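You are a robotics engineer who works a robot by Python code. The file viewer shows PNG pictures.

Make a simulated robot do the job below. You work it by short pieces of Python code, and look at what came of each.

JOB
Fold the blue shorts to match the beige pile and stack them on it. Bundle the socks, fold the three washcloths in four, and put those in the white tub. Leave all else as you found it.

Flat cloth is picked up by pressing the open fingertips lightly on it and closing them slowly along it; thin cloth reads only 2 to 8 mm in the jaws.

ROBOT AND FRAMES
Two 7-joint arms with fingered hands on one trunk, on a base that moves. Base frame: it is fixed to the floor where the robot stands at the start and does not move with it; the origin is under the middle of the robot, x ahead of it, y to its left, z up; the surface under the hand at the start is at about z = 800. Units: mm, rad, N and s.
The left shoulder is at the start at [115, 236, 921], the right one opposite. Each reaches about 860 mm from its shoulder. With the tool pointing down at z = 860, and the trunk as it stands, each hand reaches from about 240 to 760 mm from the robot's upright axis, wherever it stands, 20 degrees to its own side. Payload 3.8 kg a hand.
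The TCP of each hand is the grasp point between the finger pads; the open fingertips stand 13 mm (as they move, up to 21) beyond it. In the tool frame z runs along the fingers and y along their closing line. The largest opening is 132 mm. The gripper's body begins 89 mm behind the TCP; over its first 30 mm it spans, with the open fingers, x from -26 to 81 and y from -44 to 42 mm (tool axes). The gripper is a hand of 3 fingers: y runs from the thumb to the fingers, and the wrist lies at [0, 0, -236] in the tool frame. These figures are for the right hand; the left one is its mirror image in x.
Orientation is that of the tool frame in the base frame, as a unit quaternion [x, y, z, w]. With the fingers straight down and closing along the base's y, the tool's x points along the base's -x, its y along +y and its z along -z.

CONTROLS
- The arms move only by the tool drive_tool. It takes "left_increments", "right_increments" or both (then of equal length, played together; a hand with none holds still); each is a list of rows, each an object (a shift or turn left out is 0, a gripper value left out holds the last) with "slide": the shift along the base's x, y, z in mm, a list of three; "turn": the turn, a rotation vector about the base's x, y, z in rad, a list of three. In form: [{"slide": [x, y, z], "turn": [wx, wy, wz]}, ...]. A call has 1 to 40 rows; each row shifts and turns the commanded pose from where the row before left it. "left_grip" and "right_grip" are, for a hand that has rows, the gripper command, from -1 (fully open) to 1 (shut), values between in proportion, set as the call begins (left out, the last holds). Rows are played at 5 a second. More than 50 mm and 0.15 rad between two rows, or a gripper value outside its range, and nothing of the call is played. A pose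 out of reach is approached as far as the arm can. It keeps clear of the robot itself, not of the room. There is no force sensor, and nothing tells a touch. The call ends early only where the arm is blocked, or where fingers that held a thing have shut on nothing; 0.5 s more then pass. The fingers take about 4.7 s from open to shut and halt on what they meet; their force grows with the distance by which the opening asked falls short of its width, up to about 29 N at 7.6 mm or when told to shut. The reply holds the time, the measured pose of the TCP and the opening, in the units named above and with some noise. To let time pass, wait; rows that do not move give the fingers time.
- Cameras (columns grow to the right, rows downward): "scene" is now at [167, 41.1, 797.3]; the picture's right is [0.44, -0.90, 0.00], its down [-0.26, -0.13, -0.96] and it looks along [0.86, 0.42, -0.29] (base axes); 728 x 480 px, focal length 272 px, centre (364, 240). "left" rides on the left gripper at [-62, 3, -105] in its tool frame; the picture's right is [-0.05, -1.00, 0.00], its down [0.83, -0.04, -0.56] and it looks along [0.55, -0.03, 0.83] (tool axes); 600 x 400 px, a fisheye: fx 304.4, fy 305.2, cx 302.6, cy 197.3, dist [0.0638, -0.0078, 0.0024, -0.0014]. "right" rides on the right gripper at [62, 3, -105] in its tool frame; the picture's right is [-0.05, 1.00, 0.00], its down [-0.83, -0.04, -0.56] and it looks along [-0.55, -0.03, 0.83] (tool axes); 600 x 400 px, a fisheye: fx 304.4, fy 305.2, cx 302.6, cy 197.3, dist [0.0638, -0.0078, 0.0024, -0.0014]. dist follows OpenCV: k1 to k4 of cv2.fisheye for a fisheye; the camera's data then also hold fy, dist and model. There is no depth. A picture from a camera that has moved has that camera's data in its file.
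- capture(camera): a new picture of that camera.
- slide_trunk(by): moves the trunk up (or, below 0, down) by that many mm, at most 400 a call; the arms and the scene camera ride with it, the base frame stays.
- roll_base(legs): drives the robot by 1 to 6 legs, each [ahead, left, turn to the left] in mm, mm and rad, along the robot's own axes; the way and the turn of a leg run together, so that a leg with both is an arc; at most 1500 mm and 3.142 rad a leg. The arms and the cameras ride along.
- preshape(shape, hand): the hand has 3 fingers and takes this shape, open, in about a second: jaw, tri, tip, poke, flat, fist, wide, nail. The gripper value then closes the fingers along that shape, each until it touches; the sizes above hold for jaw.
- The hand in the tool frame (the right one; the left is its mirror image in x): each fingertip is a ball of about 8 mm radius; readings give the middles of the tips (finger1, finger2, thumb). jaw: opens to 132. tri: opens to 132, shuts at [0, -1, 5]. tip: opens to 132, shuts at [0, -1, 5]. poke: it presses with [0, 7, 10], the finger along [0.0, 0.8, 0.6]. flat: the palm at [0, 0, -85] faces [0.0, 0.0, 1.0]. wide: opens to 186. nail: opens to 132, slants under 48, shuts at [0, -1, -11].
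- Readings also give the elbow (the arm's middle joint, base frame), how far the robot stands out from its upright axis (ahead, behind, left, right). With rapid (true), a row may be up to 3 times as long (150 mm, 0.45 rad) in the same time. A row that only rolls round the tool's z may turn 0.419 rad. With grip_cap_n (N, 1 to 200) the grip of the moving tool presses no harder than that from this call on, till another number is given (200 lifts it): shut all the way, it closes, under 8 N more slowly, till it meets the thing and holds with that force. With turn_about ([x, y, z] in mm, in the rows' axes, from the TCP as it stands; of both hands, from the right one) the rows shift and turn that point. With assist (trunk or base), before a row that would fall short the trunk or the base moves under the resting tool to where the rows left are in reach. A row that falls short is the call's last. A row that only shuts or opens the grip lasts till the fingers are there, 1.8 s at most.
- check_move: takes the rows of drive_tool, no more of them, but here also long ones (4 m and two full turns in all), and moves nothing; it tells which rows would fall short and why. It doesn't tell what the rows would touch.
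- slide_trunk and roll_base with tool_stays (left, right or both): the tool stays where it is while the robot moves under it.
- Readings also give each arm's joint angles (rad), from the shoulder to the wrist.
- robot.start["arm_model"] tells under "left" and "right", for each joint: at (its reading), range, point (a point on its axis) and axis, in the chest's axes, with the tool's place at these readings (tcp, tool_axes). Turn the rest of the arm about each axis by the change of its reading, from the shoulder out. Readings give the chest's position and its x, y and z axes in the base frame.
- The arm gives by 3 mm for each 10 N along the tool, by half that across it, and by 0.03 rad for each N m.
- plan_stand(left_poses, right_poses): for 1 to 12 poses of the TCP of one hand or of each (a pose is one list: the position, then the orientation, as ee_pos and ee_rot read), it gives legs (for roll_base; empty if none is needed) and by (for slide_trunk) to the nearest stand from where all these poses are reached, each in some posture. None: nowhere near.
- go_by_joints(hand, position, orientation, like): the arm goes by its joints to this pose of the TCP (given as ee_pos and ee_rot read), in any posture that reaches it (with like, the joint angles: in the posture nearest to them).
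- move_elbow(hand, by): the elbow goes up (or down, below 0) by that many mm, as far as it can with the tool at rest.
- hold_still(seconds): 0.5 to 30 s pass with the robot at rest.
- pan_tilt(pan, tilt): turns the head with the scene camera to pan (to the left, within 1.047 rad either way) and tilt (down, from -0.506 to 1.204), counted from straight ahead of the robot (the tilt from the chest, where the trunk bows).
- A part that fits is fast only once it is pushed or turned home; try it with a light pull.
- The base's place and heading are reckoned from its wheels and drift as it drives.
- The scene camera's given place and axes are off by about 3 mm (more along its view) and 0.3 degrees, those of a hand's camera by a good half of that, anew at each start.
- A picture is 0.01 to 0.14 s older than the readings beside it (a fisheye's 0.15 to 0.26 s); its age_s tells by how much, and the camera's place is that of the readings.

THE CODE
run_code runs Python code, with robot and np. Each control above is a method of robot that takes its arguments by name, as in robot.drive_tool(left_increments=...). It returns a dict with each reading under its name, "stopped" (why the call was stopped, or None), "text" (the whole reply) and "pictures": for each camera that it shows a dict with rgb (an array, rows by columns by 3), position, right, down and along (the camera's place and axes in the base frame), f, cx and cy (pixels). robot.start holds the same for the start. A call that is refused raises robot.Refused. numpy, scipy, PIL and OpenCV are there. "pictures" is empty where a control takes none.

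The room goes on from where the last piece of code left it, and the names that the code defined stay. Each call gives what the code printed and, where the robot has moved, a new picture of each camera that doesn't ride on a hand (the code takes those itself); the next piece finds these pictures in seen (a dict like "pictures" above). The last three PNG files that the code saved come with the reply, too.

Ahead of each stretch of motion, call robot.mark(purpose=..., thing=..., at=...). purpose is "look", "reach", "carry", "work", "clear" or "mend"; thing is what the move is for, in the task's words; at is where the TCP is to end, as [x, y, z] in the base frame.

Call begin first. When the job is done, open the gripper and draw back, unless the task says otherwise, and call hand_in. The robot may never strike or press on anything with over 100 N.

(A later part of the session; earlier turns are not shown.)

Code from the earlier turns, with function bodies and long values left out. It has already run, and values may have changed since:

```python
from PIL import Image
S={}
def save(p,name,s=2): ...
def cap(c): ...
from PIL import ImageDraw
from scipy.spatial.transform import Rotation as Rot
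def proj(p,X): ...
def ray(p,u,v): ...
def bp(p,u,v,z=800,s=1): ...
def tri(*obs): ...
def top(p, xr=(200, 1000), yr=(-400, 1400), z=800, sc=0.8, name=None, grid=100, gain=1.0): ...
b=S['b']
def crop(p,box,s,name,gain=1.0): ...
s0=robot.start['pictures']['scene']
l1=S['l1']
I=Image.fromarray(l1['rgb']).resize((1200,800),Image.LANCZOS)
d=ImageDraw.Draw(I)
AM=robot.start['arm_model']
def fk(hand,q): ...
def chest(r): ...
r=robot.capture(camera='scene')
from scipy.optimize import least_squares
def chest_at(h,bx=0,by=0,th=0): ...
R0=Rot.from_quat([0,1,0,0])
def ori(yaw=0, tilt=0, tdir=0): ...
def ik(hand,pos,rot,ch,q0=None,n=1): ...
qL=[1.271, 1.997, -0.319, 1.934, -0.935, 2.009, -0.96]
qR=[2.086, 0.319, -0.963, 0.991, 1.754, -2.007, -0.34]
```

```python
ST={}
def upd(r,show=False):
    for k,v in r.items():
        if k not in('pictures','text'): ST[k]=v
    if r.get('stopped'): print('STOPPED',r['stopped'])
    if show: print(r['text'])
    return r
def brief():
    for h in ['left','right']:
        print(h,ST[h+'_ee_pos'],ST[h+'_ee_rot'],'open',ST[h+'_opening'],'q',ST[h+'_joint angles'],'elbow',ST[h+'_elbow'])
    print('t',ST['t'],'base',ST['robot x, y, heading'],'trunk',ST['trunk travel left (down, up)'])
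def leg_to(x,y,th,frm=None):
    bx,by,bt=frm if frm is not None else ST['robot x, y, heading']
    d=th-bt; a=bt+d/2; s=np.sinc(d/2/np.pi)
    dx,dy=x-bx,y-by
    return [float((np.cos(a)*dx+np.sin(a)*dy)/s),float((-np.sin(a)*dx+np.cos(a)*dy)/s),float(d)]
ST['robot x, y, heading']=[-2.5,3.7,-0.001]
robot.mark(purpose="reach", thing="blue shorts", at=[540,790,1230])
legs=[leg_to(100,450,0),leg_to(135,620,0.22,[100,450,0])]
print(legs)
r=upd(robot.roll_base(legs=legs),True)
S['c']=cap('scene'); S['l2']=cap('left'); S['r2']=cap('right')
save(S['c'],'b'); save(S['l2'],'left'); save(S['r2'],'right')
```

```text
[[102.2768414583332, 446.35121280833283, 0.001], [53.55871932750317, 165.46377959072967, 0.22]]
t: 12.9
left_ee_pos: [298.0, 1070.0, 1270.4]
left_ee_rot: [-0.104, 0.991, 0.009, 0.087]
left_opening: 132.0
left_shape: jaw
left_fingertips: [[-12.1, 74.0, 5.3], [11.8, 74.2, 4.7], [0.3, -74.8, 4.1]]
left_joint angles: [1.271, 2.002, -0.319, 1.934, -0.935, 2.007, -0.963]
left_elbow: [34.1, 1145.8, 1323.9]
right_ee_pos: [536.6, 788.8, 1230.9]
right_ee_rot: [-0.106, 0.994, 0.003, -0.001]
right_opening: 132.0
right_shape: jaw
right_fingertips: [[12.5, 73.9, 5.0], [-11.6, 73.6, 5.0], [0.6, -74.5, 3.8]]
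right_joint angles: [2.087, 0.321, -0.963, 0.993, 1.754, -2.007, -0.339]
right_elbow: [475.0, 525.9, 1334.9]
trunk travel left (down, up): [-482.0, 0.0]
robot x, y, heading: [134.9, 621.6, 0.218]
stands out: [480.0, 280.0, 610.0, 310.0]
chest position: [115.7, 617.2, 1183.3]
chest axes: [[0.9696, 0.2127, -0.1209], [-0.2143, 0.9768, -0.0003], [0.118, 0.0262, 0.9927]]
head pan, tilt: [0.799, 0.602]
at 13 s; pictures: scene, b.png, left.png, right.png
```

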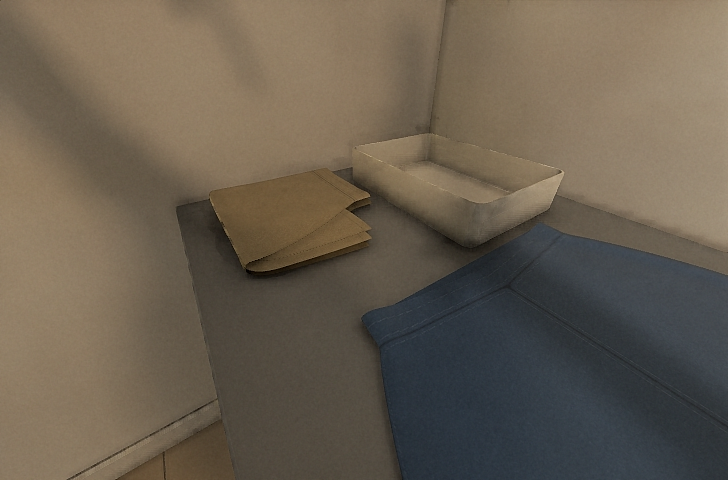

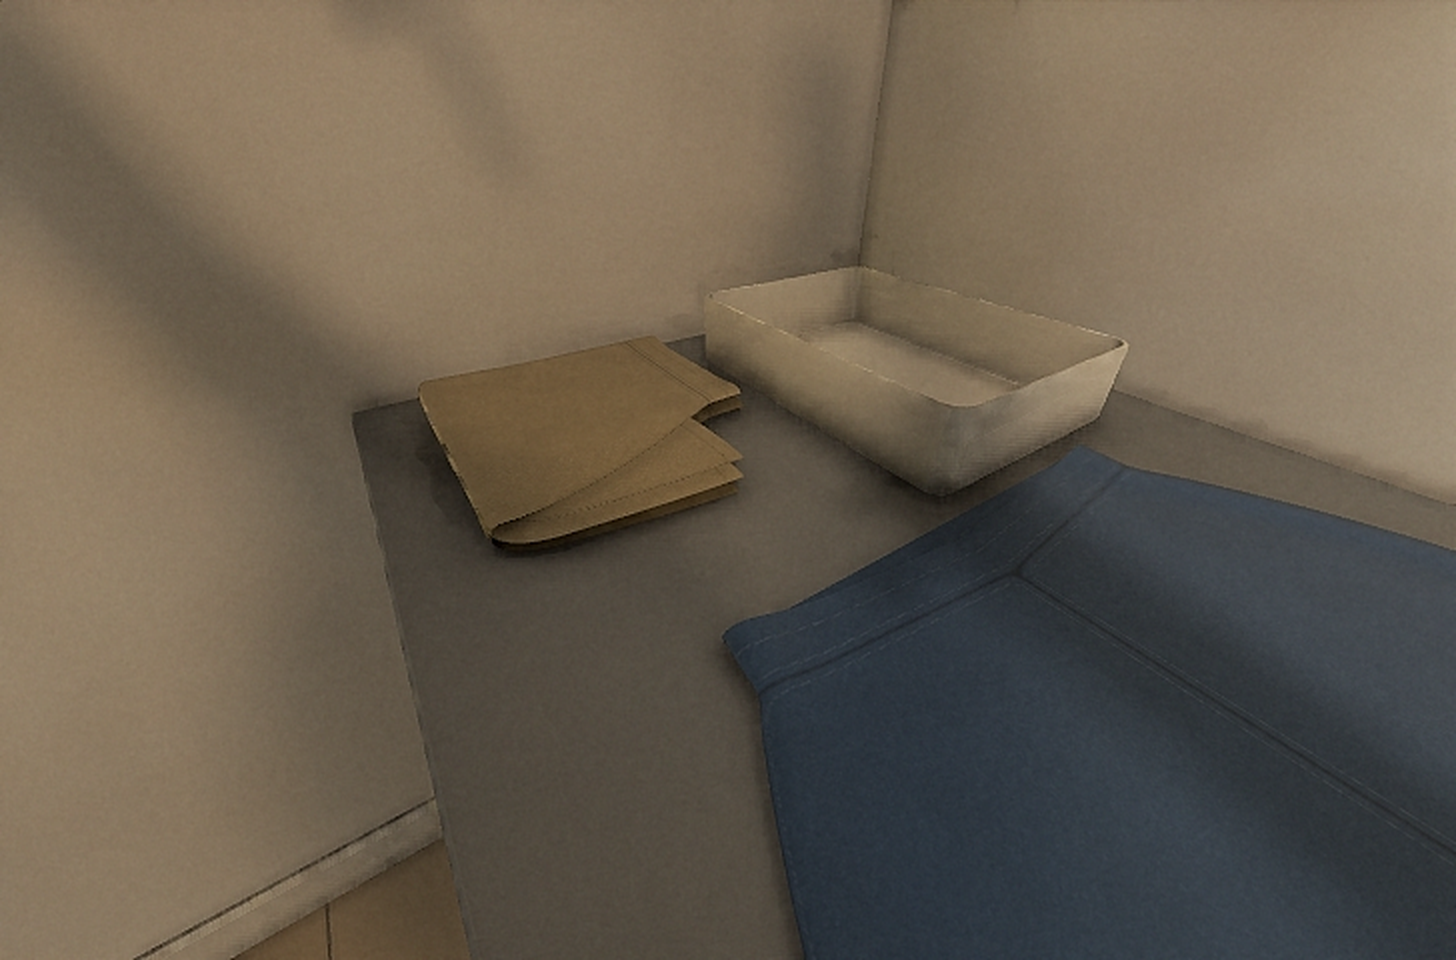

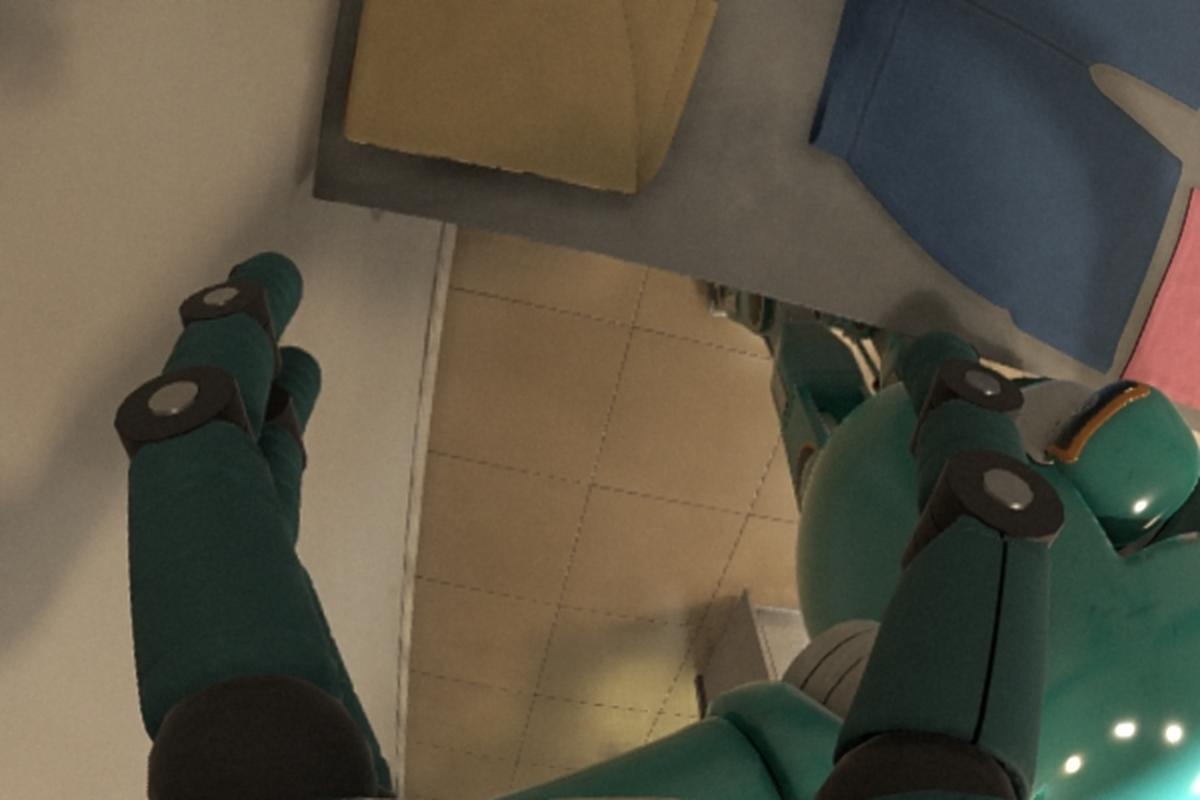

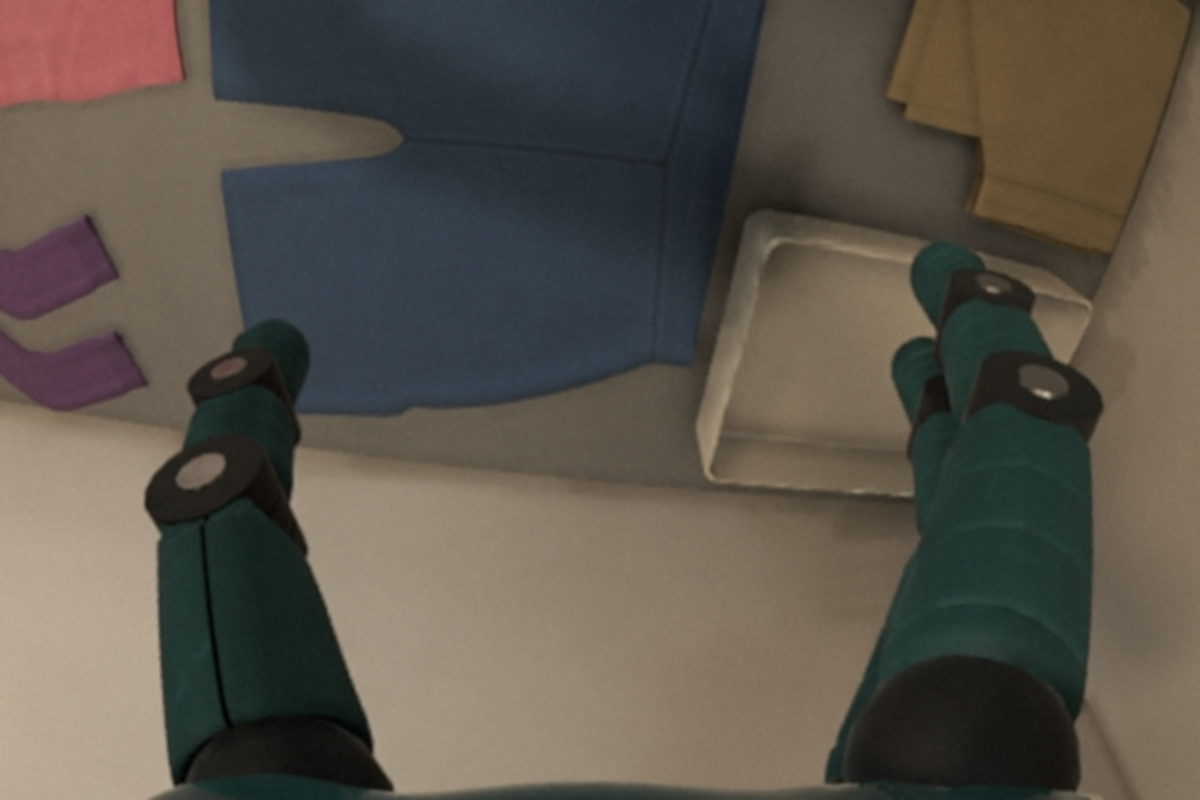

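```python
c,l2,r2=S['c'],S['l2'],S['r2']
print('pile near-left',tri((c,420,383,2),(l2,345,136,2)))
print('pile near-right top',tri((c,492,531,2),(l2,636,193,2)))
print('pile waist right',tri((c,741,391,2),(r2,974,211,2)))
print('pile waist left',tri((c,655,337,2),(r2,1113,251,2)))
print('pile hem top',tri((c,743,457,2),(r2,906,119,2)))
print('pile hem 2',tri((c,743,475,2),(r2,887,97,2),(l2,718,3,2)))
print('table corner',tri((c,352,413,2),(l2,313,196,2)))
print('waist near',tri((c,723,634,2),(l2,811,141,2)))
print('waist far',tri((c,1079,447,2),(r2,692,364,2)))
print('band centre',tri((c,1014,574,2),(r2,664,163,2)))
print('crotch',tri((l2,1089,68,2),(r2,402,140,2)))
print('tub rim near right',tri((c,962,404,2),(r2,752,213,2)),'far right',tri((c,1128,342,2),(r2,708,479,2)),'near left',tri((c,708,294,2),(r2,1091,306,2)))
top(c,xr=(200,1000),yr=(500,1400),z=840,sc=1.2,name='t1',gain=1.5)
top(r2,xr=(300,1000),yr=(200,1400),z=810,sc=1.2,name='t2',gain=1.7)
top(l2,xr=(150,700),yr=(300,1400),z=810,sc=1.2,name='t3',gain=1.7)
```

```text
pile near-left (array([ 291.2, 1307.2,  834.5]), [1.9, 1.9])
pile near-right top (array([ 300.3, 1037.2,  830.5]), [1.0, 1.0])
pile waist right (array([ 552. , 1133.7,  832.6]), [5.2, 5.2])
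pile waist left (array([ 546.4, 1325.1,  831.9]), [8.7, 8.7])
pile hem top (array([ 492.1, 1038.4,  826.6]), [5.5, 5.5])
pile hem 2 (array([ 480.2, 1014.7,  828.1]), [4.0, 6.2, 4.4])
table corner (array([ 223.9, 1344.4,  803.1]), [2.7, 2.7])
waist near (array([392.8, 893.8, 816.5]), [2.1, 2.1])
waist far (array([767.7, 911.8, 812.7]), [4.4, 4.4])
band centre (array([577.1, 843.6, 811.9]), [4.3, 4.3])
crotch (array([582.3, 629. , 834.6]), [1.4, 1.4])
tub rim near right (array([581.6, 908.2, 903.3]), [1.3, 1.3]) far right (array([855.2, 941.9, 882.5]), [3.9, 3.9]) near left (array([ 594.9, 1271.1,  888. ]), [5.7, 5.7])
at 13 s; pictures: t1.png, t2.png, t3.png
```

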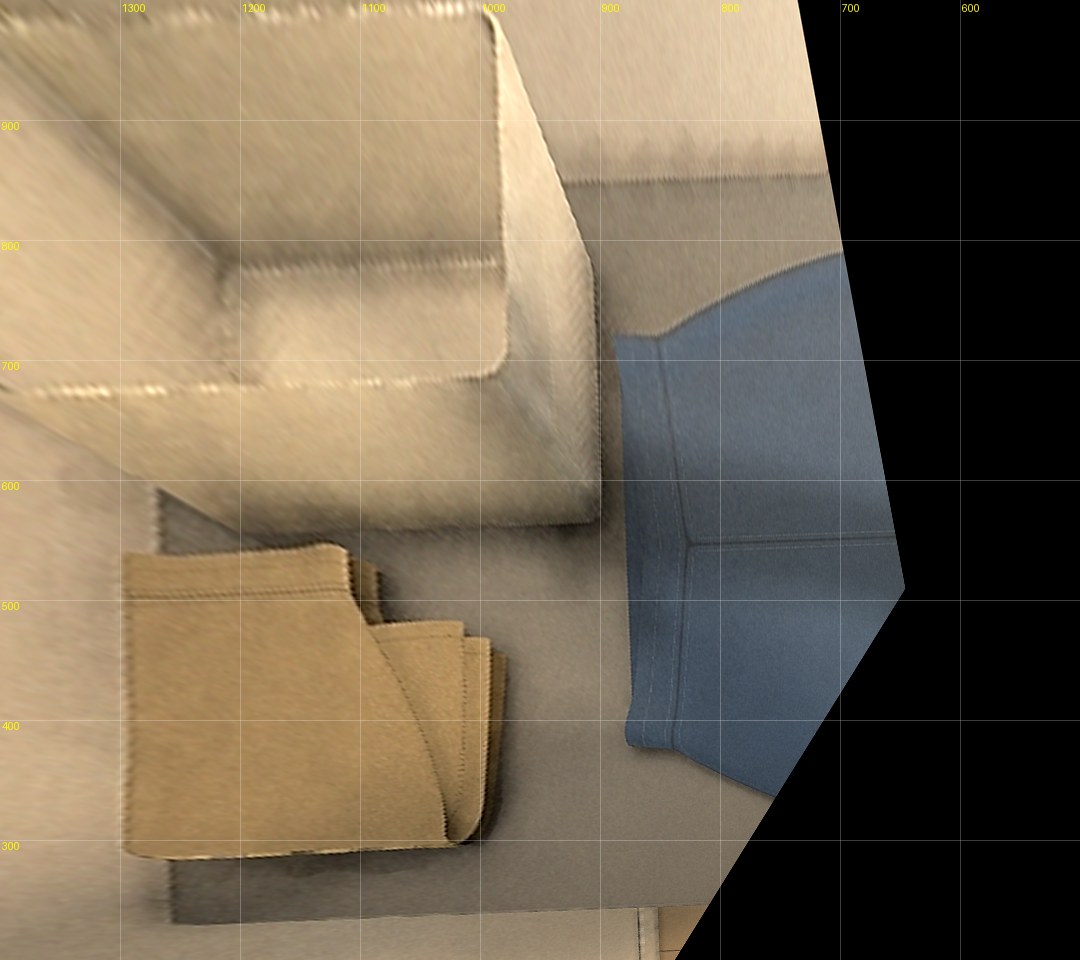

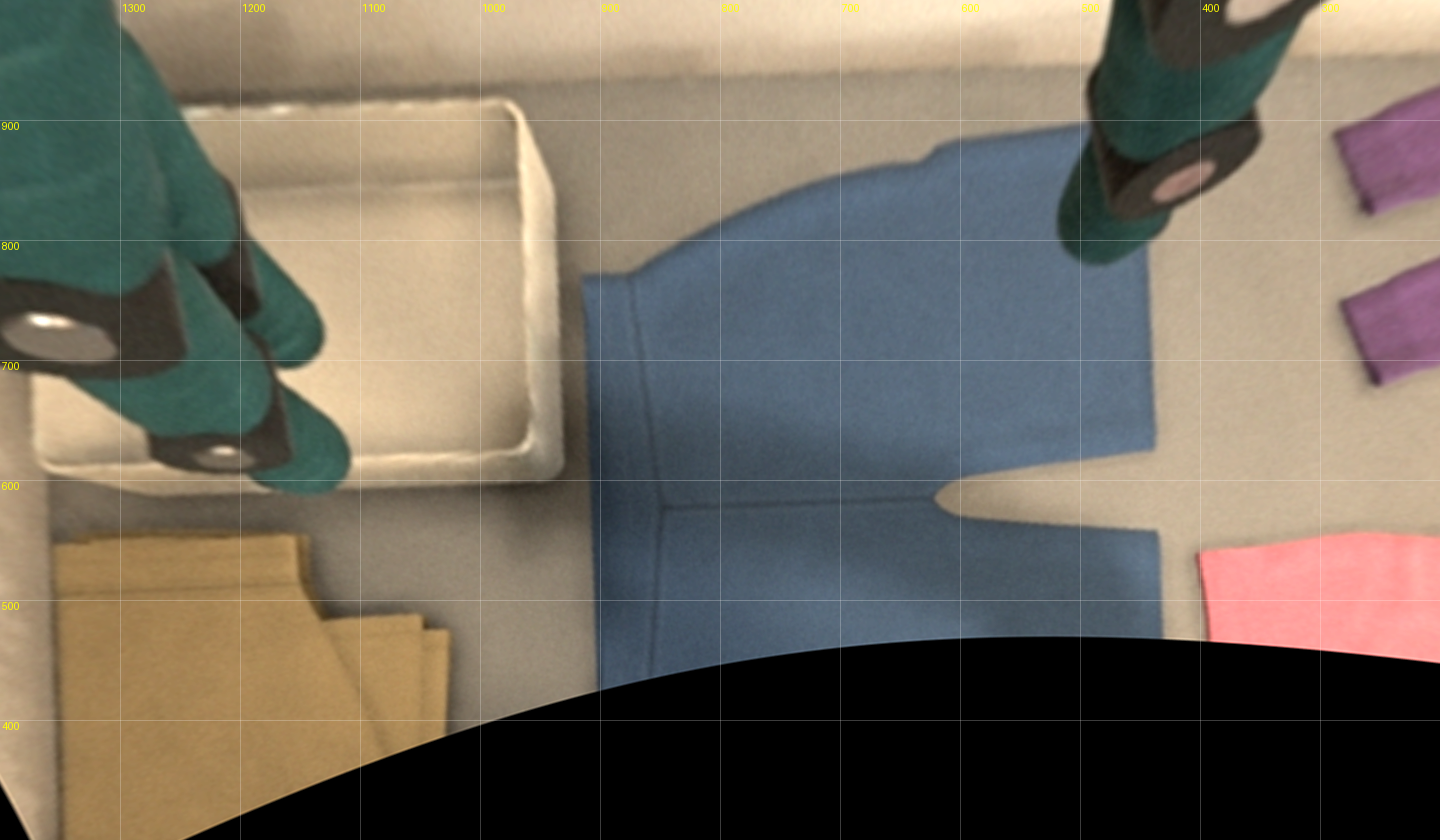

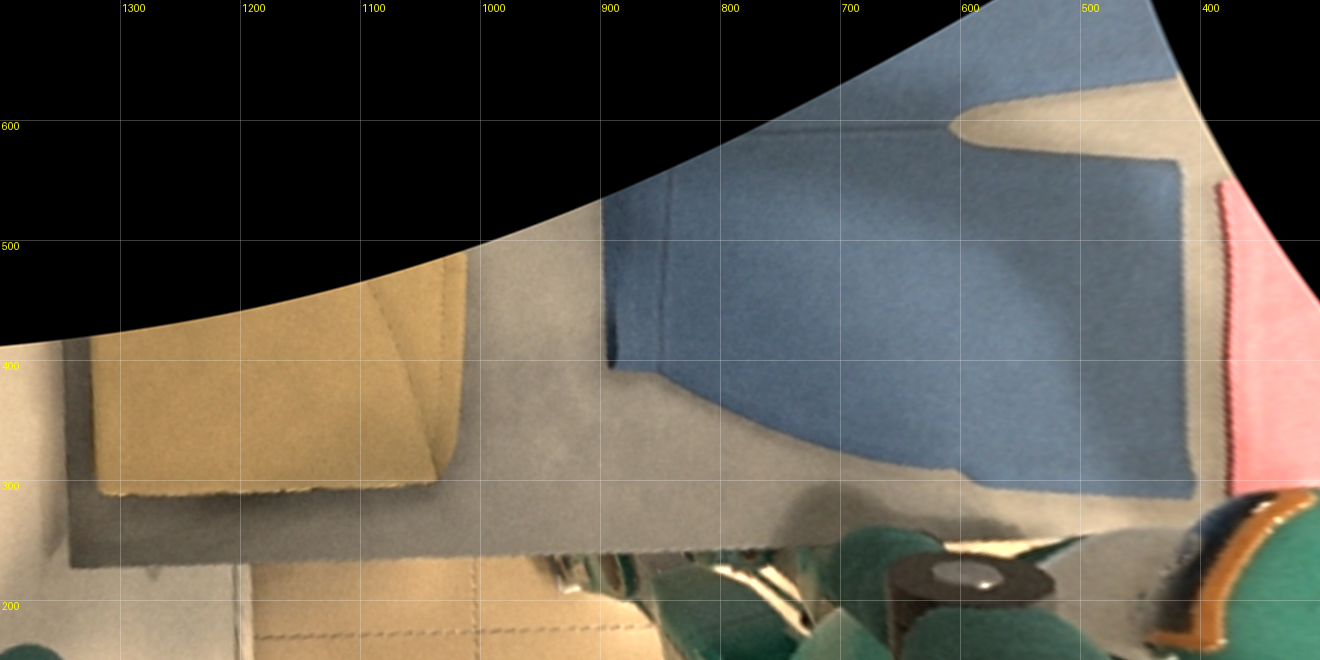

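```python
def P(p,o): return [float(v) for v in p]+[float(v) for v in o.as_quat()]
print(bp(r2,300,413,810,2), bp(r2,692,364,810,2), bp(r2,222,171,810,2), bp(c,1079,447,811,2))
for xr_,t in [(880,0),(860,0),(840,0),(880,5),(880,10)]:
    print(xr_,t,robot.plan_stand(right_poses=[P([xr_,470,818],ori(90,t))],left_poses=[P([745,880,818],ori(-90,t))])['text'].replace('\n',' '))
for h in [160,120,80]:
    ch=chest_at(h,135,621,0.218)
    for t in [0,5,10]:
        e,q=ik('right',[880,470,818],ori(90,t),ch,qR); e2,q2=ik('right',[880,470,818],ori(-90,t),ch,qR); e3,q3=ik('left',[745,880,818],ori(-90,t),ch,qL)
        print(h,t,round(e),q.round(2),round(e2),q2.round(2),round(e3),q3.round(2))
```

```text
[897.01138433 498.75506865 810.        ] [767.93307584 916.77299484 810.        ] [626.03377893 439.41871116 810.        ] [772.04466661 908.77838528 811.        ]
880 0 legs: None by: None
860 0 legs: [] by: -200.0
840 0 legs: [] by: -200.0
880 5 legs: [] by: -300.0
880 10 legs: [] by: -300.0
160 0 9 [ 1.77  0.57 -1.42  0.19  1.71 -1.46 -2.93] 9 [ 1.75  0.56 -1.16  0.19  1.46 -1.48  0.21] 0 [ 1.72  0.52 -1.13  0.74 -1.74  1.57 -2.8 ]
160 5 0 [ 1.7   0.69 -1.2   0.49  1.48 -1.44 -2.77] 0 [ 1.69  0.69 -1.15  0.49  1.44 -1.45  0.37] 0 [ 1.68  0.61 -1.14  0.94 -1.76  1.49 -2.69]
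160 10 0 [ 1.65  0.82 -1.2   0.78  1.44 -1.36 -2.61] 0 [ 1.61  0.81 -1.09  0.78  1.35 -1.4   0.53] 0 [ 1.67  0.69 -1.18  1.1  -1.77  1.4  -2.59]
120 0 0 [ 1.86  0.68 -1.19  0.36  1.5  -1.59 -2.85] 0 [ 1.86  0.68 -1.16  0.36  1.47 -1.59  0.29] 0 [ 1.82  0.62 -1.09  0.9  -1.73  1.66 -2.71]
120 5 0 [ 1.79  0.85 -1.16  0.73  1.46 -1.52 -2.65] 0 [ 1.77  0.84 -1.09  0.73  1.4  -1.55  0.49] 0 [ 1.85  0.72 -1.25  1.07 -1.63  1.5  -2.61]
120 10 0 [ 1.75  0.93 -1.16  0.94  1.43 -1.45 -2.54] 0 [ 1.7   0.91 -1.03  0.93  1.32 -1.5   0.59] 0 [ 1.75  0.76 -1.08  1.21 -1.8   1.52 -2.55]
80 0 0 [ 1.95  0.85 -1.15  0.63  1.48 -1.67 -2.71] 0 [ 1.93  0.84 -1.1   0.63  1.44 -1.69  0.43] 0 [ 1.92  0.69 -1.04  1.01 -1.72  1.74 -2.65]
80 5 0 [ 1.9   0.95 -1.13  0.87  1.46 -1.61 -2.59] 0 [ 1.86  0.93 -1.03  0.86  1.38 -1.65  0.55] 0 [ 1.88  0.76 -1.02  1.16 -1.75  1.68 -2.57]
80 10 0 [ 1.86  1.02 -1.12  1.04  1.42 -1.54 -2.49] 0 [ 1.79  0.99 -0.97  1.04  1.32 -1.6   0.64] 0 [ 1.85  0.81 -1.01  1.29 -1.8   1.62 -2.51]
at 13 s; pictures: scene
```

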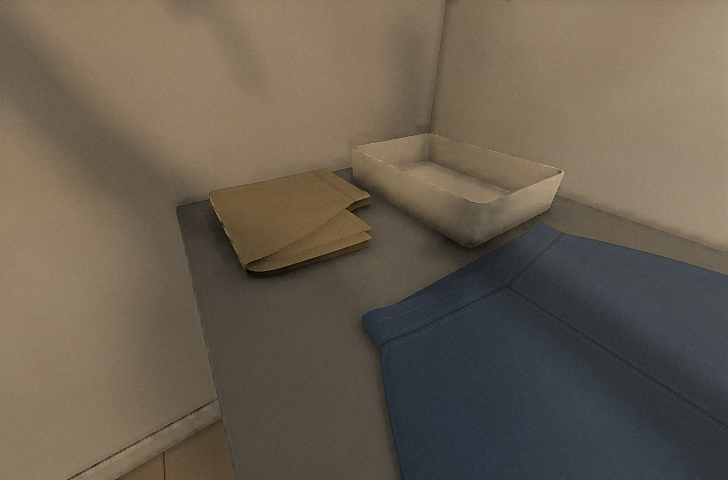

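```python
from scipy.interpolate import PchipInterpolator
from scipy.spatial.transform import Slerp
CMD={}
def meas(h): return np.array(ST[h+'_ee_pos'],float),Rot.from_quat(ST[h+'_ee_rot'])
def sync(hs=('left','right')):
    for h in hs: CMD[h]=meas(h)
def make_rows(W,v=40,w=0.13,ease=True,n=None):
    hs=list(W); K=len(W[hs[0]]); Pp={};Rr={}
    for h in hs:
        ps=[CMD[h][0]]; rs=[CMD[h][1]]
        for wp in W[h]:
            ps.append(np.array(wp[0],float) if wp[0] is not None else ps[-1]); rs.append(wp[1] if wp[1] is not None else rs[-1])
        Pp[h]=np.array(ps); Rr[h]=Rot.concatenate(rs)
    seg=np.array([max(max(np.linalg.norm(Pp[h][i+1]-Pp[h][i])/v,(Rr[h][i+1]*Rr[h][i].inv()).magnitude()/w) for h in hs)+1e-3 for i in range(K)])
    T=np.r_[0,np.cumsum(seg)]; td=np.linspace(0,T[-1],500); td[-1]=T[-1]
    FP={h:PchipInterpolator(T,Pp[h]) for h in hs}; FR={h:Slerp(T,Rr[h]) for h in hs}
    cost=np.zeros(499)
    for h in hs:
        p=FP[h](td); r=FR[h](td)
        cost=np.maximum(cost,np.maximum(np.linalg.norm(np.diff(p,axis=0),axis=1)/v,(r[1:]*r[:-1].inv()).magnitude()/w))
    C=np.r_[0,np.cumsum(cost+1e-9)]
    N=n or int(np.ceil(C[-1]+(1.6 if ease else 0)))
    wt=np.ones(N)
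    if ease and N>=4: wt[0]=wt[-1]=0.45; wt[1]=wt[-2]=0.8
    s=np.r_[0,np.cumsum(wt)]/wt.sum()*C[-1]; ts=np.clip(np.interp(s,C,td),0,T[-1])
    rows={};poses={}
    for h in hs:
        p=FP[h](ts); r=FR[h](ts)
        rows[h]=[{'slide':(p[i+1]-p[i]).tolist(),'turn':(r[i+1]*r[i].inv()).as_rotvec().tolist()} for i in range(N)]
        poses[h]=[(p[i+1],r[i+1]) for i in range(N)]
    return rows,poses
def G(op): return float(np.clip(1-2*op/132,-1,1))
def check(L=None,R=None,**k):
    W={h:x for h,x in(('left',L),('right',R)) if x}
    rows,_=make_rows(W,**k)
    r=robot.check_move(**{h+'_increments':rows[h][:40] for h in rows}); print(len(rows[list(rows)[0]]),'rows:',r['text']); return r
def err(h):
    p,r=meas(h); return (p-CMD[h][0]).round(1),(r*CMD[h][1].inv()).as_rotvec().round(3)
def play(rows,poses,gl=None,gr=None,quiet=False,**kw):
    N=len(rows[list(rows)[0]])
    for i in range(0,N,40):
        a={h+'_increments':rows[h][i:i+40] for h in rows}
        if gl is not None and 'left' in rows: a['left_grip']=G(gl)
        if gr is not None and 'right' in rows: a['right_grip']=G(gr)
        r=upd(robot.drive_tool(**a,**kw))
        for h in rows: CMD[h]=poses[h][min(i+40,N)-1]
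        ex=[l for l in r['text'].split('\n') if l.split(':')[0] not in ST]
        if ex: print('NOTE',ex)
        if r.get('stopped'): break
    if not quiet:
        for h in rows: print(h,ST[h+'_ee_pos'],'err',*err(h),'open',ST[h+'_opening'],'tips',ST[h+'_fingertips'],'q',ST[h+'_joint angles'])
        print('t',ST['t'],'trunk',ST['trunk travel left (down, up)'])
    return r
def go(L=None,R=None,gl=None,gr=None,v=40,w=0.13,ease=True,n=None,quiet=False,**kw):
    W={h:x for h,x in(('left',L),('right',R)) if x}
    rows,poses=make_rows(W,v,w,ease,n)
    return play(rows,poses,gl,gr,quiet,**kw)
robot.mark(purpose="reach", thing="blue shorts, far leg", at=[865,470,900])
upd(robot.pan_tilt(pan=-0.15,tilt=0.45))
r=upd(robot.slide_trunk(by=-100),True)
sync()
oR=ori(-120,12,60); oL=ori(-90)
check(L=[([600,900,1080],ori(-50)),([735,870,920],oL),([735,875,830],oL)],R=[([700,600,1050],ori(-60,8,60)),([850,475,900],oR),([865,475,826],oR)])
S['l3']=cap('left'); save(S['l3'],'left')
```

```text
t: 16.3
left_ee_pos: [297.0, 1069.8, 1171.6]
left_ee_rot: [-0.105, 0.991, 0.008, 0.089]
left_opening: 132.0
left_shape: jaw
left_fingertips: [[-12.1, 74.0, 5.3], [11.8, 74.2, 4.7], [0.3, -74.8, 4.1]]
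left_joint angles: [1.682, 2.389, -0.449, 2.002, -0.764, 1.943, -1.108]
left_elbow: [15.9, 1113.9, 1234.0]
right_ee_pos: [535.8, 788.5, 1132.6]
right_ee_rot: [-0.107, 0.994, 0.005, -0.002]
right_opening: 132.0
right_shape: jaw
right_fingertips: [[12.5, 73.9, 5.0], [-11.6, 73.6, 5.0], [0.6, -74.5, 3.8]]
right_joint angles: [2.414, 0.464, -0.977, 1.258, 1.874, -2.011, -0.098]
right_elbow: [539.9, 521.2, 1232.1]
trunk travel left (down, up): [-382.0, 100.0]
robot x, y, heading: [134.9, 621.7, 0.218]
stands out: [470.0, 280.0, 580.0, 300.0]
chest position: [171.6, 629.3, 1081.3]
chest axes: [[0.8776, 0.1926, -0.439], [-0.2144, 0.9767, 0.0], [0.4288, 0.0941, 0.8985]]
head pan, tilt: [-0.148, 0.45]
22 rows: left hand would fall short: row 10, 11, 12, 13, 14, 15, 16, 17 (row 10: joint 2 at its end (1 is at the shoulder); short by 29.0 mm and 0.105 rad; another posture of the arm reaches the last pose; with assist the robot looks for a place from which the rows are in reach)
left fingertips at the last pose, as now bent (base frame): [[810.0, 863.0, 824.0], [810.0, 887.0, 824.0], [661.0, 875.0, 825.0]]
right fingertips at the last pose, as now bent (base frame): [[936.0, 449.0, 822.0], [925.0, 429.0, 817.0], [801.0, 513.0, 821.0]]
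at 16 s; pictures: scene, left.png
```

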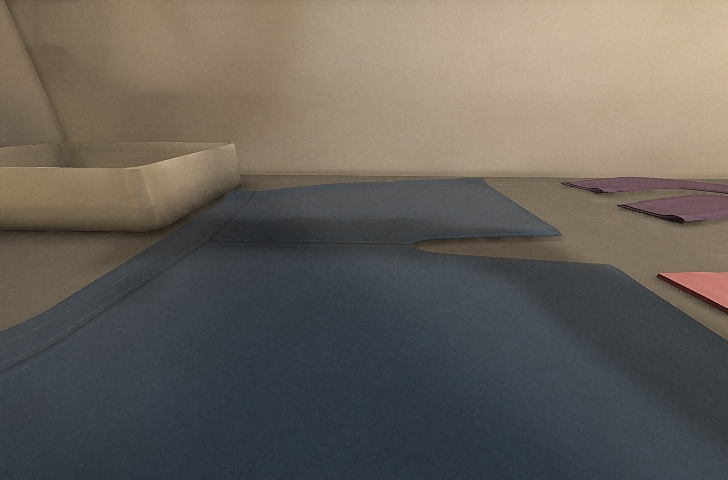

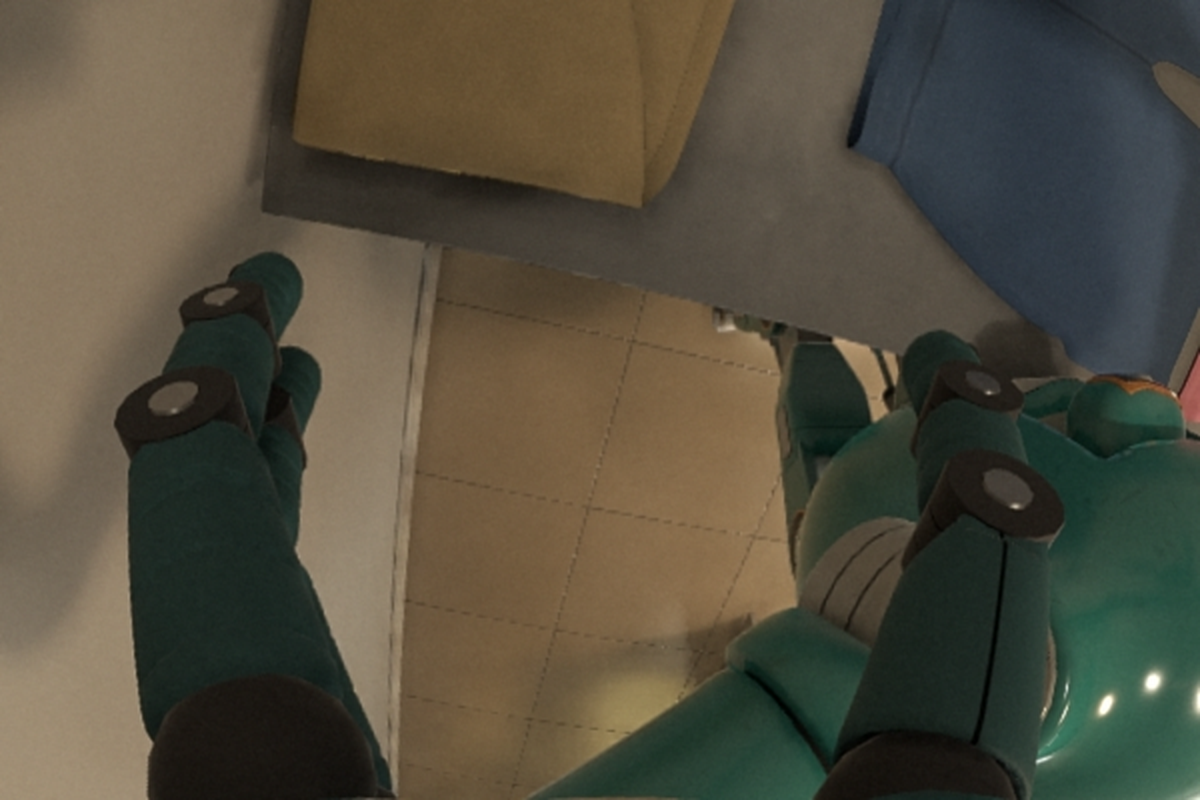

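```python
def chest(): return np.array(ST['chest position']), np.array(ST['chest axes']).T
def chest_at(h,bx=0,by=0,th=0):
    x=np.interp(h,[0,160,260],[72.3,37.5,-17.5]); z=np.interp(h,[0,160,260],[928.2,1081.3,1183.5]); pit=np.interp(h,[0,160,260],[.6444,.454,.121])
    Rz=Rot.from_euler('z',th).as_matrix()
    return np.array([bx,by,0])+Rz@np.array([x,0,z]), Rz@Rot.from_euler('y',pit).as_matrix()
def jpath(h,q1,n=9):
    c,C=chest(); q0=np.array(ST[h+'_joint angles'])
    for s in np.linspace(0,1,n):
        p,R,Pp,A=fk(h,q0+(q1-q0)*s); print(round(s,2),'tcp',(c+C@p).round(),'z',(C@R[:,2]).round(2),'elbow',(c+C@Pp[3]).round(),'wrist',(c+C@Pp[5]).round())
e,q1=ik('left',[715,860,950],oL,chest(),[2.0,0.8,-1.1,1.0,1.6,-1.7,0.3]); print(e,q1.round(2)); jpath('left',q1)
e,q2=ik('left',[715,860,950],oL,chest(),[2.0,0.8,-1.1,1.0,-1.6,1.7,-2.7]); print(e,q2.round(2)); jpath('left',q2)
```

```text
0.00028378181330066763 [ 2.02  0.75 -1.15  1.12  1.59 -1.77  0.61]
0.0 tcp [ 297. 1069. 1172.] z [ 0.17  0.03 -0.98] elbow [  16. 1114. 1234.] wrist [ 256. 1061. 1404.]
0.12 tcp [ 410.  976. 1221.] z [ 0.44 -0.53 -0.72] elbow [  70. 1149. 1216.] wrist [ 307. 1103. 1392.]
0.25 tcp [ 494.  930. 1331.] z [ 0.52 -0.83 -0.17] elbow [ 131. 1171. 1197.] wrist [ 370. 1127. 1371.]
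0.38 tcp [ 585.  962. 1425.] z [ 0.61 -0.72  0.34] elbow [ 195. 1177. 1180.] wrist [ 441. 1132. 1344.]
0.5 tcp [ 701. 1031. 1431.] z [ 0.79 -0.35  0.49] elbow [ 260. 1169. 1165.] wrist [ 513. 1114. 1314.]
0.62 tcp [ 812. 1064. 1332.] z [ 0.98 -0.05  0.21] elbow [ 322. 1146. 1152.] wrist [ 582. 1076. 1282.]
0.75 tcp [ 864. 1028. 1173.] z [ 0.94  0.04 -0.32] elbow [ 377. 1109. 1142.] wrist [ 641. 1018. 1250.]
0.88 tcp [ 824.  943. 1026.] z [ 0.58 -0.   -0.81] elbow [ 424. 1060. 1133.] wrist [ 686.  944. 1217.]
1.0 tcp [715. 860. 950.] z [-0.  0. -1.] elbow [ 459. 1003. 1127.] wrist [ 715.  860. 1186.]
0.00018192149649355561 [ 2.01  0.75 -1.12  1.12 -1.57  1.78 -2.53]
0.0 tcp [ 297. 1069. 1172.] z [ 0.17  0.03 -0.98] elbow [  16. 1114. 1234.] wrist [ 256. 1061. 1404.]
0.12 tcp [ 356. 1087. 1161.] z [ 0.21 -0.07 -0.98] elbow [  70. 1149. 1216.] wrist [ 307. 1102. 1392.]
0.25 tcp [ 419. 1092. 1143.] z [ 0.21 -0.15 -0.97] elbow [ 131. 1171. 1197.] wrist [ 370. 1127. 1372.]
0.38 tcp [ 484. 1084. 1118.] z [ 0.18 -0.2  -0.96] elbow [ 196. 1177. 1180.] wrist [ 441. 1131. 1345.]
0.5 tcp [ 547. 1060. 1087.] z [ 0.14 -0.23 -0.96] elbow [ 261. 1169. 1164.] wrist [ 513. 1114. 1315.]
0.62 tcp [ 604. 1023. 1054.] z [ 0.09 -0.22 -0.97] elbow [ 322. 1145. 1151.] wrist [ 581. 1076. 1283.]
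0.75 tcp [ 652.  975. 1018.] z [ 0.05 -0.18 -0.98] elbow [ 378. 1109. 1140.] wrist [ 641. 1018. 1250.]
0.88 tcp [689. 920. 983.] z [ 0.01 -0.1  -0.99] elbow [ 424. 1060. 1131.] wrist [ 686.  944. 1218.]
1.0 tcp [715. 860. 950.] z [-0.  0. -1.] elbow [ 460. 1002. 1124.] wrist [ 715.  860. 1186.]
at 16 s; pictures: none, as the robot has not moved
```

```python
def joints(h,p,o,like=None):
    a=dict(hand=h,position=[float(v) for v in p],orientation=[float(v) for v in o.as_quat()])
    if like is not None: a['like']=[float(v) for v in like]
    r=upd(robot.go_by_joints(**a)); CMD[h]=(np.array(p,float),o); print(h,ST[h+'_ee_pos'],*err(h),ST[h+'_joint angles'],ST['t']); return r
robot.mark(purpose="reach", thing="blue shorts, far leg", at=[730,870,900])
joints('left',[680,890,1020],ori(-75),q2)
S['l4']=cap('left')
go(L=[([705,872,970],ori(-85)),([730,865,905],oL)],R=[([720,590,1020],ori(-70,8,60)),([845,485,890],oR)],gl=44,gr=44)
def both(n=None):
    L=cap('left');R=cap('right'); save(L,'left'); save(R,'right'); return L,R
S['l5'],S['r5']=both(); save(S['l4'],'c1')
```

```text
left [680.5, 890.2, 1020.5] [0.5 0.2 0.5] [-0.001 -0.002  0.002] [2.288, 0.939, -1.464, 1.243, -1.244, 1.707, -2.281] 19.7
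left [730.0, 865.3, 905.5] err [-0.   0.3  0.5] [-0.     0.003  0.001] open 43.7 tips [[-12.0, 30.8, 5.0], [12.0, 29.8, 5.1], [-0.2, -30.6, 4.3]] q [2.114, 0.747, -1.484, 1.054, -1.354, 1.55, -2.597]
right [845.8, 485.7, 887.6] err [ 0.8  0.7 -2.4] [0.003 0.005 0.002] open 42.2 tips [[12.5, 29.5, 4.3], [-12.8, 30.2, 4.9], [-0.1, -31.5, 4.1]] q [1.93, 1.133, -1.396, 1.127, 1.81, -1.351, 1.15]
t 24.2 trunk [-382.0, 100.0]
at 24 s; pictures: scene, left.png, right.png, c1.png
```

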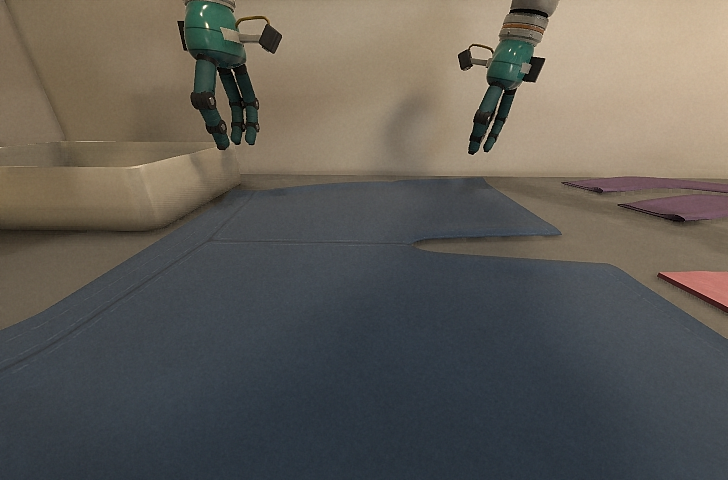

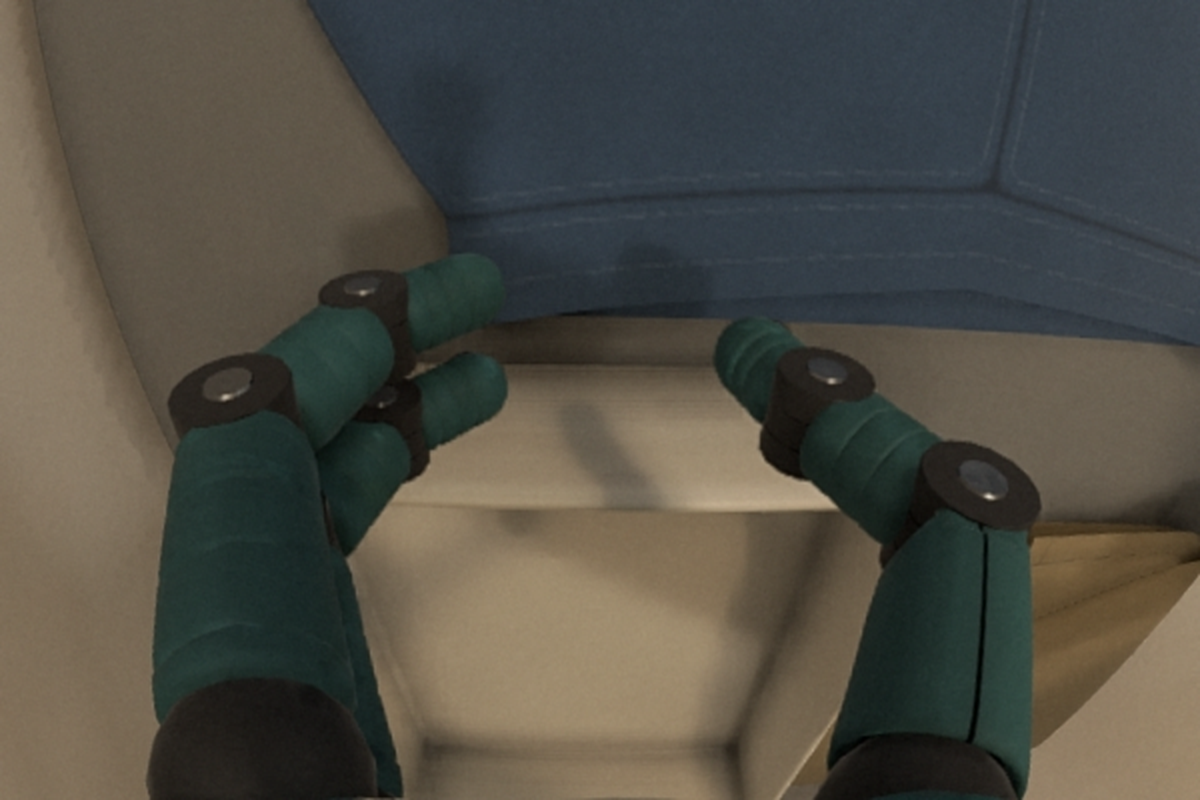

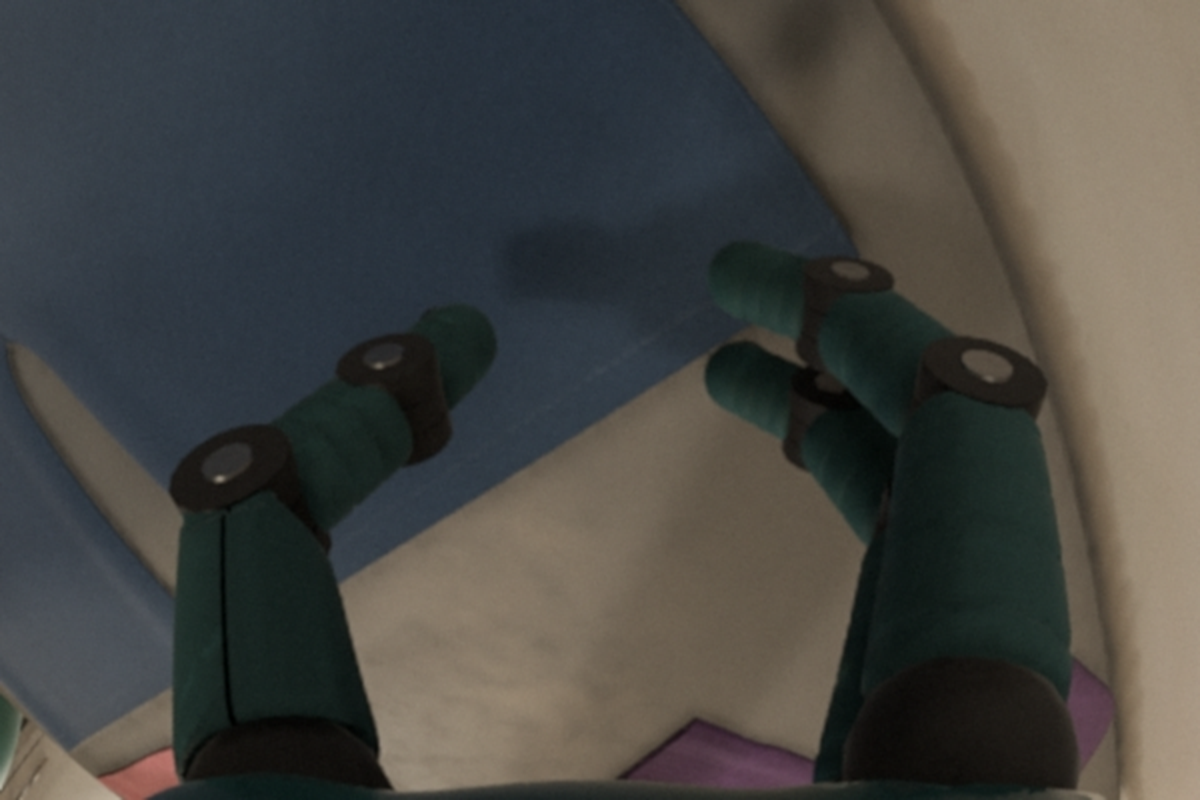

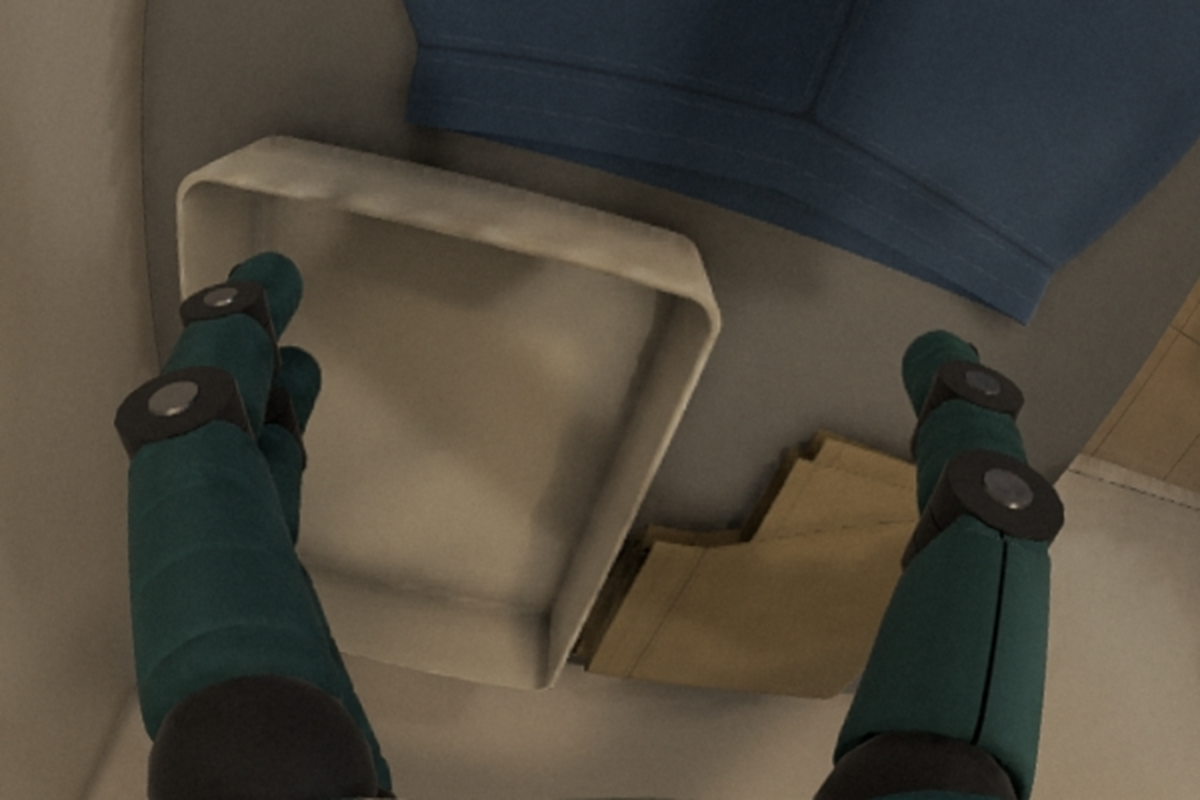

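```python
l4,l5,r5=S['l4'],S['l5'],S['r5']; S['d']=seen['scene']
print('band seam end',tri((l4,417,42,2),(l5,446,216,2)),'centre',tri((l4,812,118,2),(l5,997,189,2),(S['d'],211,240)))
print('rim',bp(l5,600,511,890,2),bp(l5,800,511,890,2),bp(l4,450,238,890,2), bp(l4,450,238,900,2),bp(l5,600,511,900,2))
print('hem corner',bp(S['d'],484,178,810))
def tipsxyz(h,p=None,o=None):
    if p is None: p,o=meas(h)
    return (p+o.apply(np.array(ST[h+'_fingertips']))).round(1)
print(tipsxyz('left'),tipsxyz('right'))
top(l5,xr=(540,900),yr=(760,980),z=810,sc=2.5,grid=20,name='t1',gain=1.7)
top(r5,xr=(700,1000),yr=(380,600),z=810,sc=2.5,grid=20,name='t2',gain=1.7)
```

```text
band seam end (array([780.7, 859.2, 830.9]), [1.1, 1.1]) centre (array([584.7, 837.9, 806.8]), [2.4, 0.6, 1.8])
rim [728.78544423 921.40584605 890.        ] [671.74755478 919.81370754 890.        ] [735.81579103 926.45767885 890.        ] [734.28905126 922.40690824 900.        ] [729.2253909  911.59575946 900.        ]
hem corner [904.32351958 435.05587059 810.        ]
[[760.8 853.3 900.4]
 [759.8 877.3 900.3]
 [699.4 865.1 901.3]] [[877.9 482.4 885.8]
 [866.2 460.7 880. ]
 [818.8 502.1 883.8]]
at 24 s; pictures: t1.png, t2.png
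```

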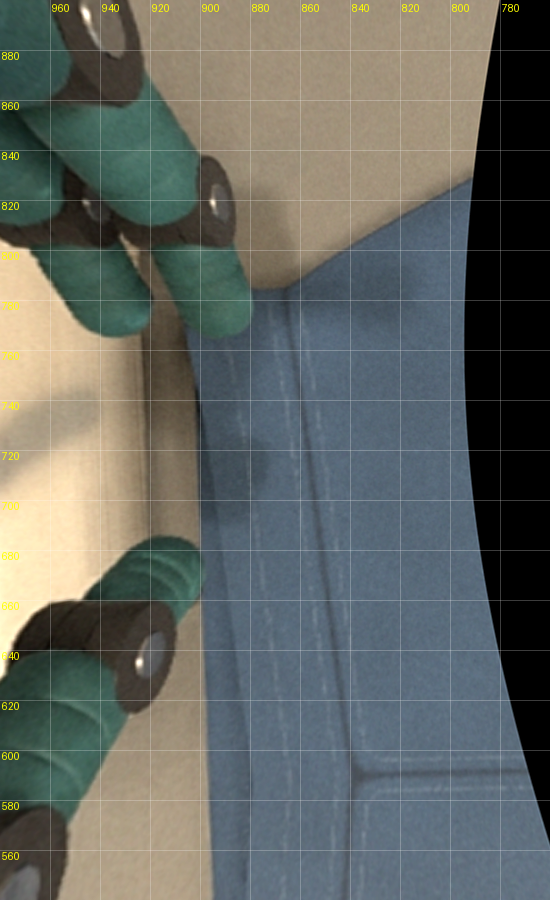

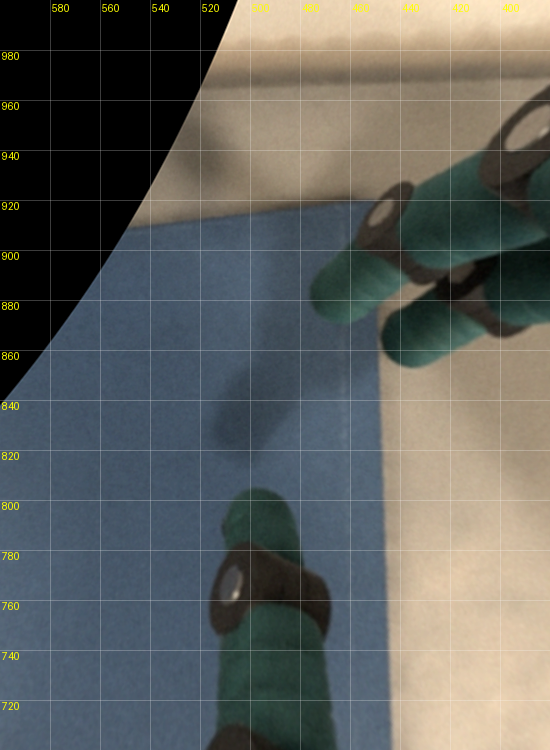

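```python
oR=ori(-92,0); oL=ori(-88)
r=check(R=[([876,482,850],oR),([884,482,818],oR)],v=15)
oR2=ori(-110,7,70)
r=check(R=[([876,482,850],oR2),([884,482,818],oR2)],v=15)
print(ik('right',[884,482,818],oR,chest(),ST['right_joint angles']))
```

```text
8 rows: every row is in reach
right fingertips at the last pose, as now bent (base frame): [[915.0, 493.0, 811.0], [914.0, 469.0, 811.0], [854.0, 483.0, 812.0]]
8 rows: every row is in reach
right fingertips at the last pose, as now bent (base frame): [[917.0, 483.0, 812.0], [909.0, 461.0, 810.0], [856.0, 493.0, 812.0]]
(np.float64(0.00815158056177687), array([ 1.91304525,  0.67877017, -1.46723476,  0.34874854,  1.74706602,
       -1.48579983,  0.32985354]))
at 24 s; pictures: scene
```

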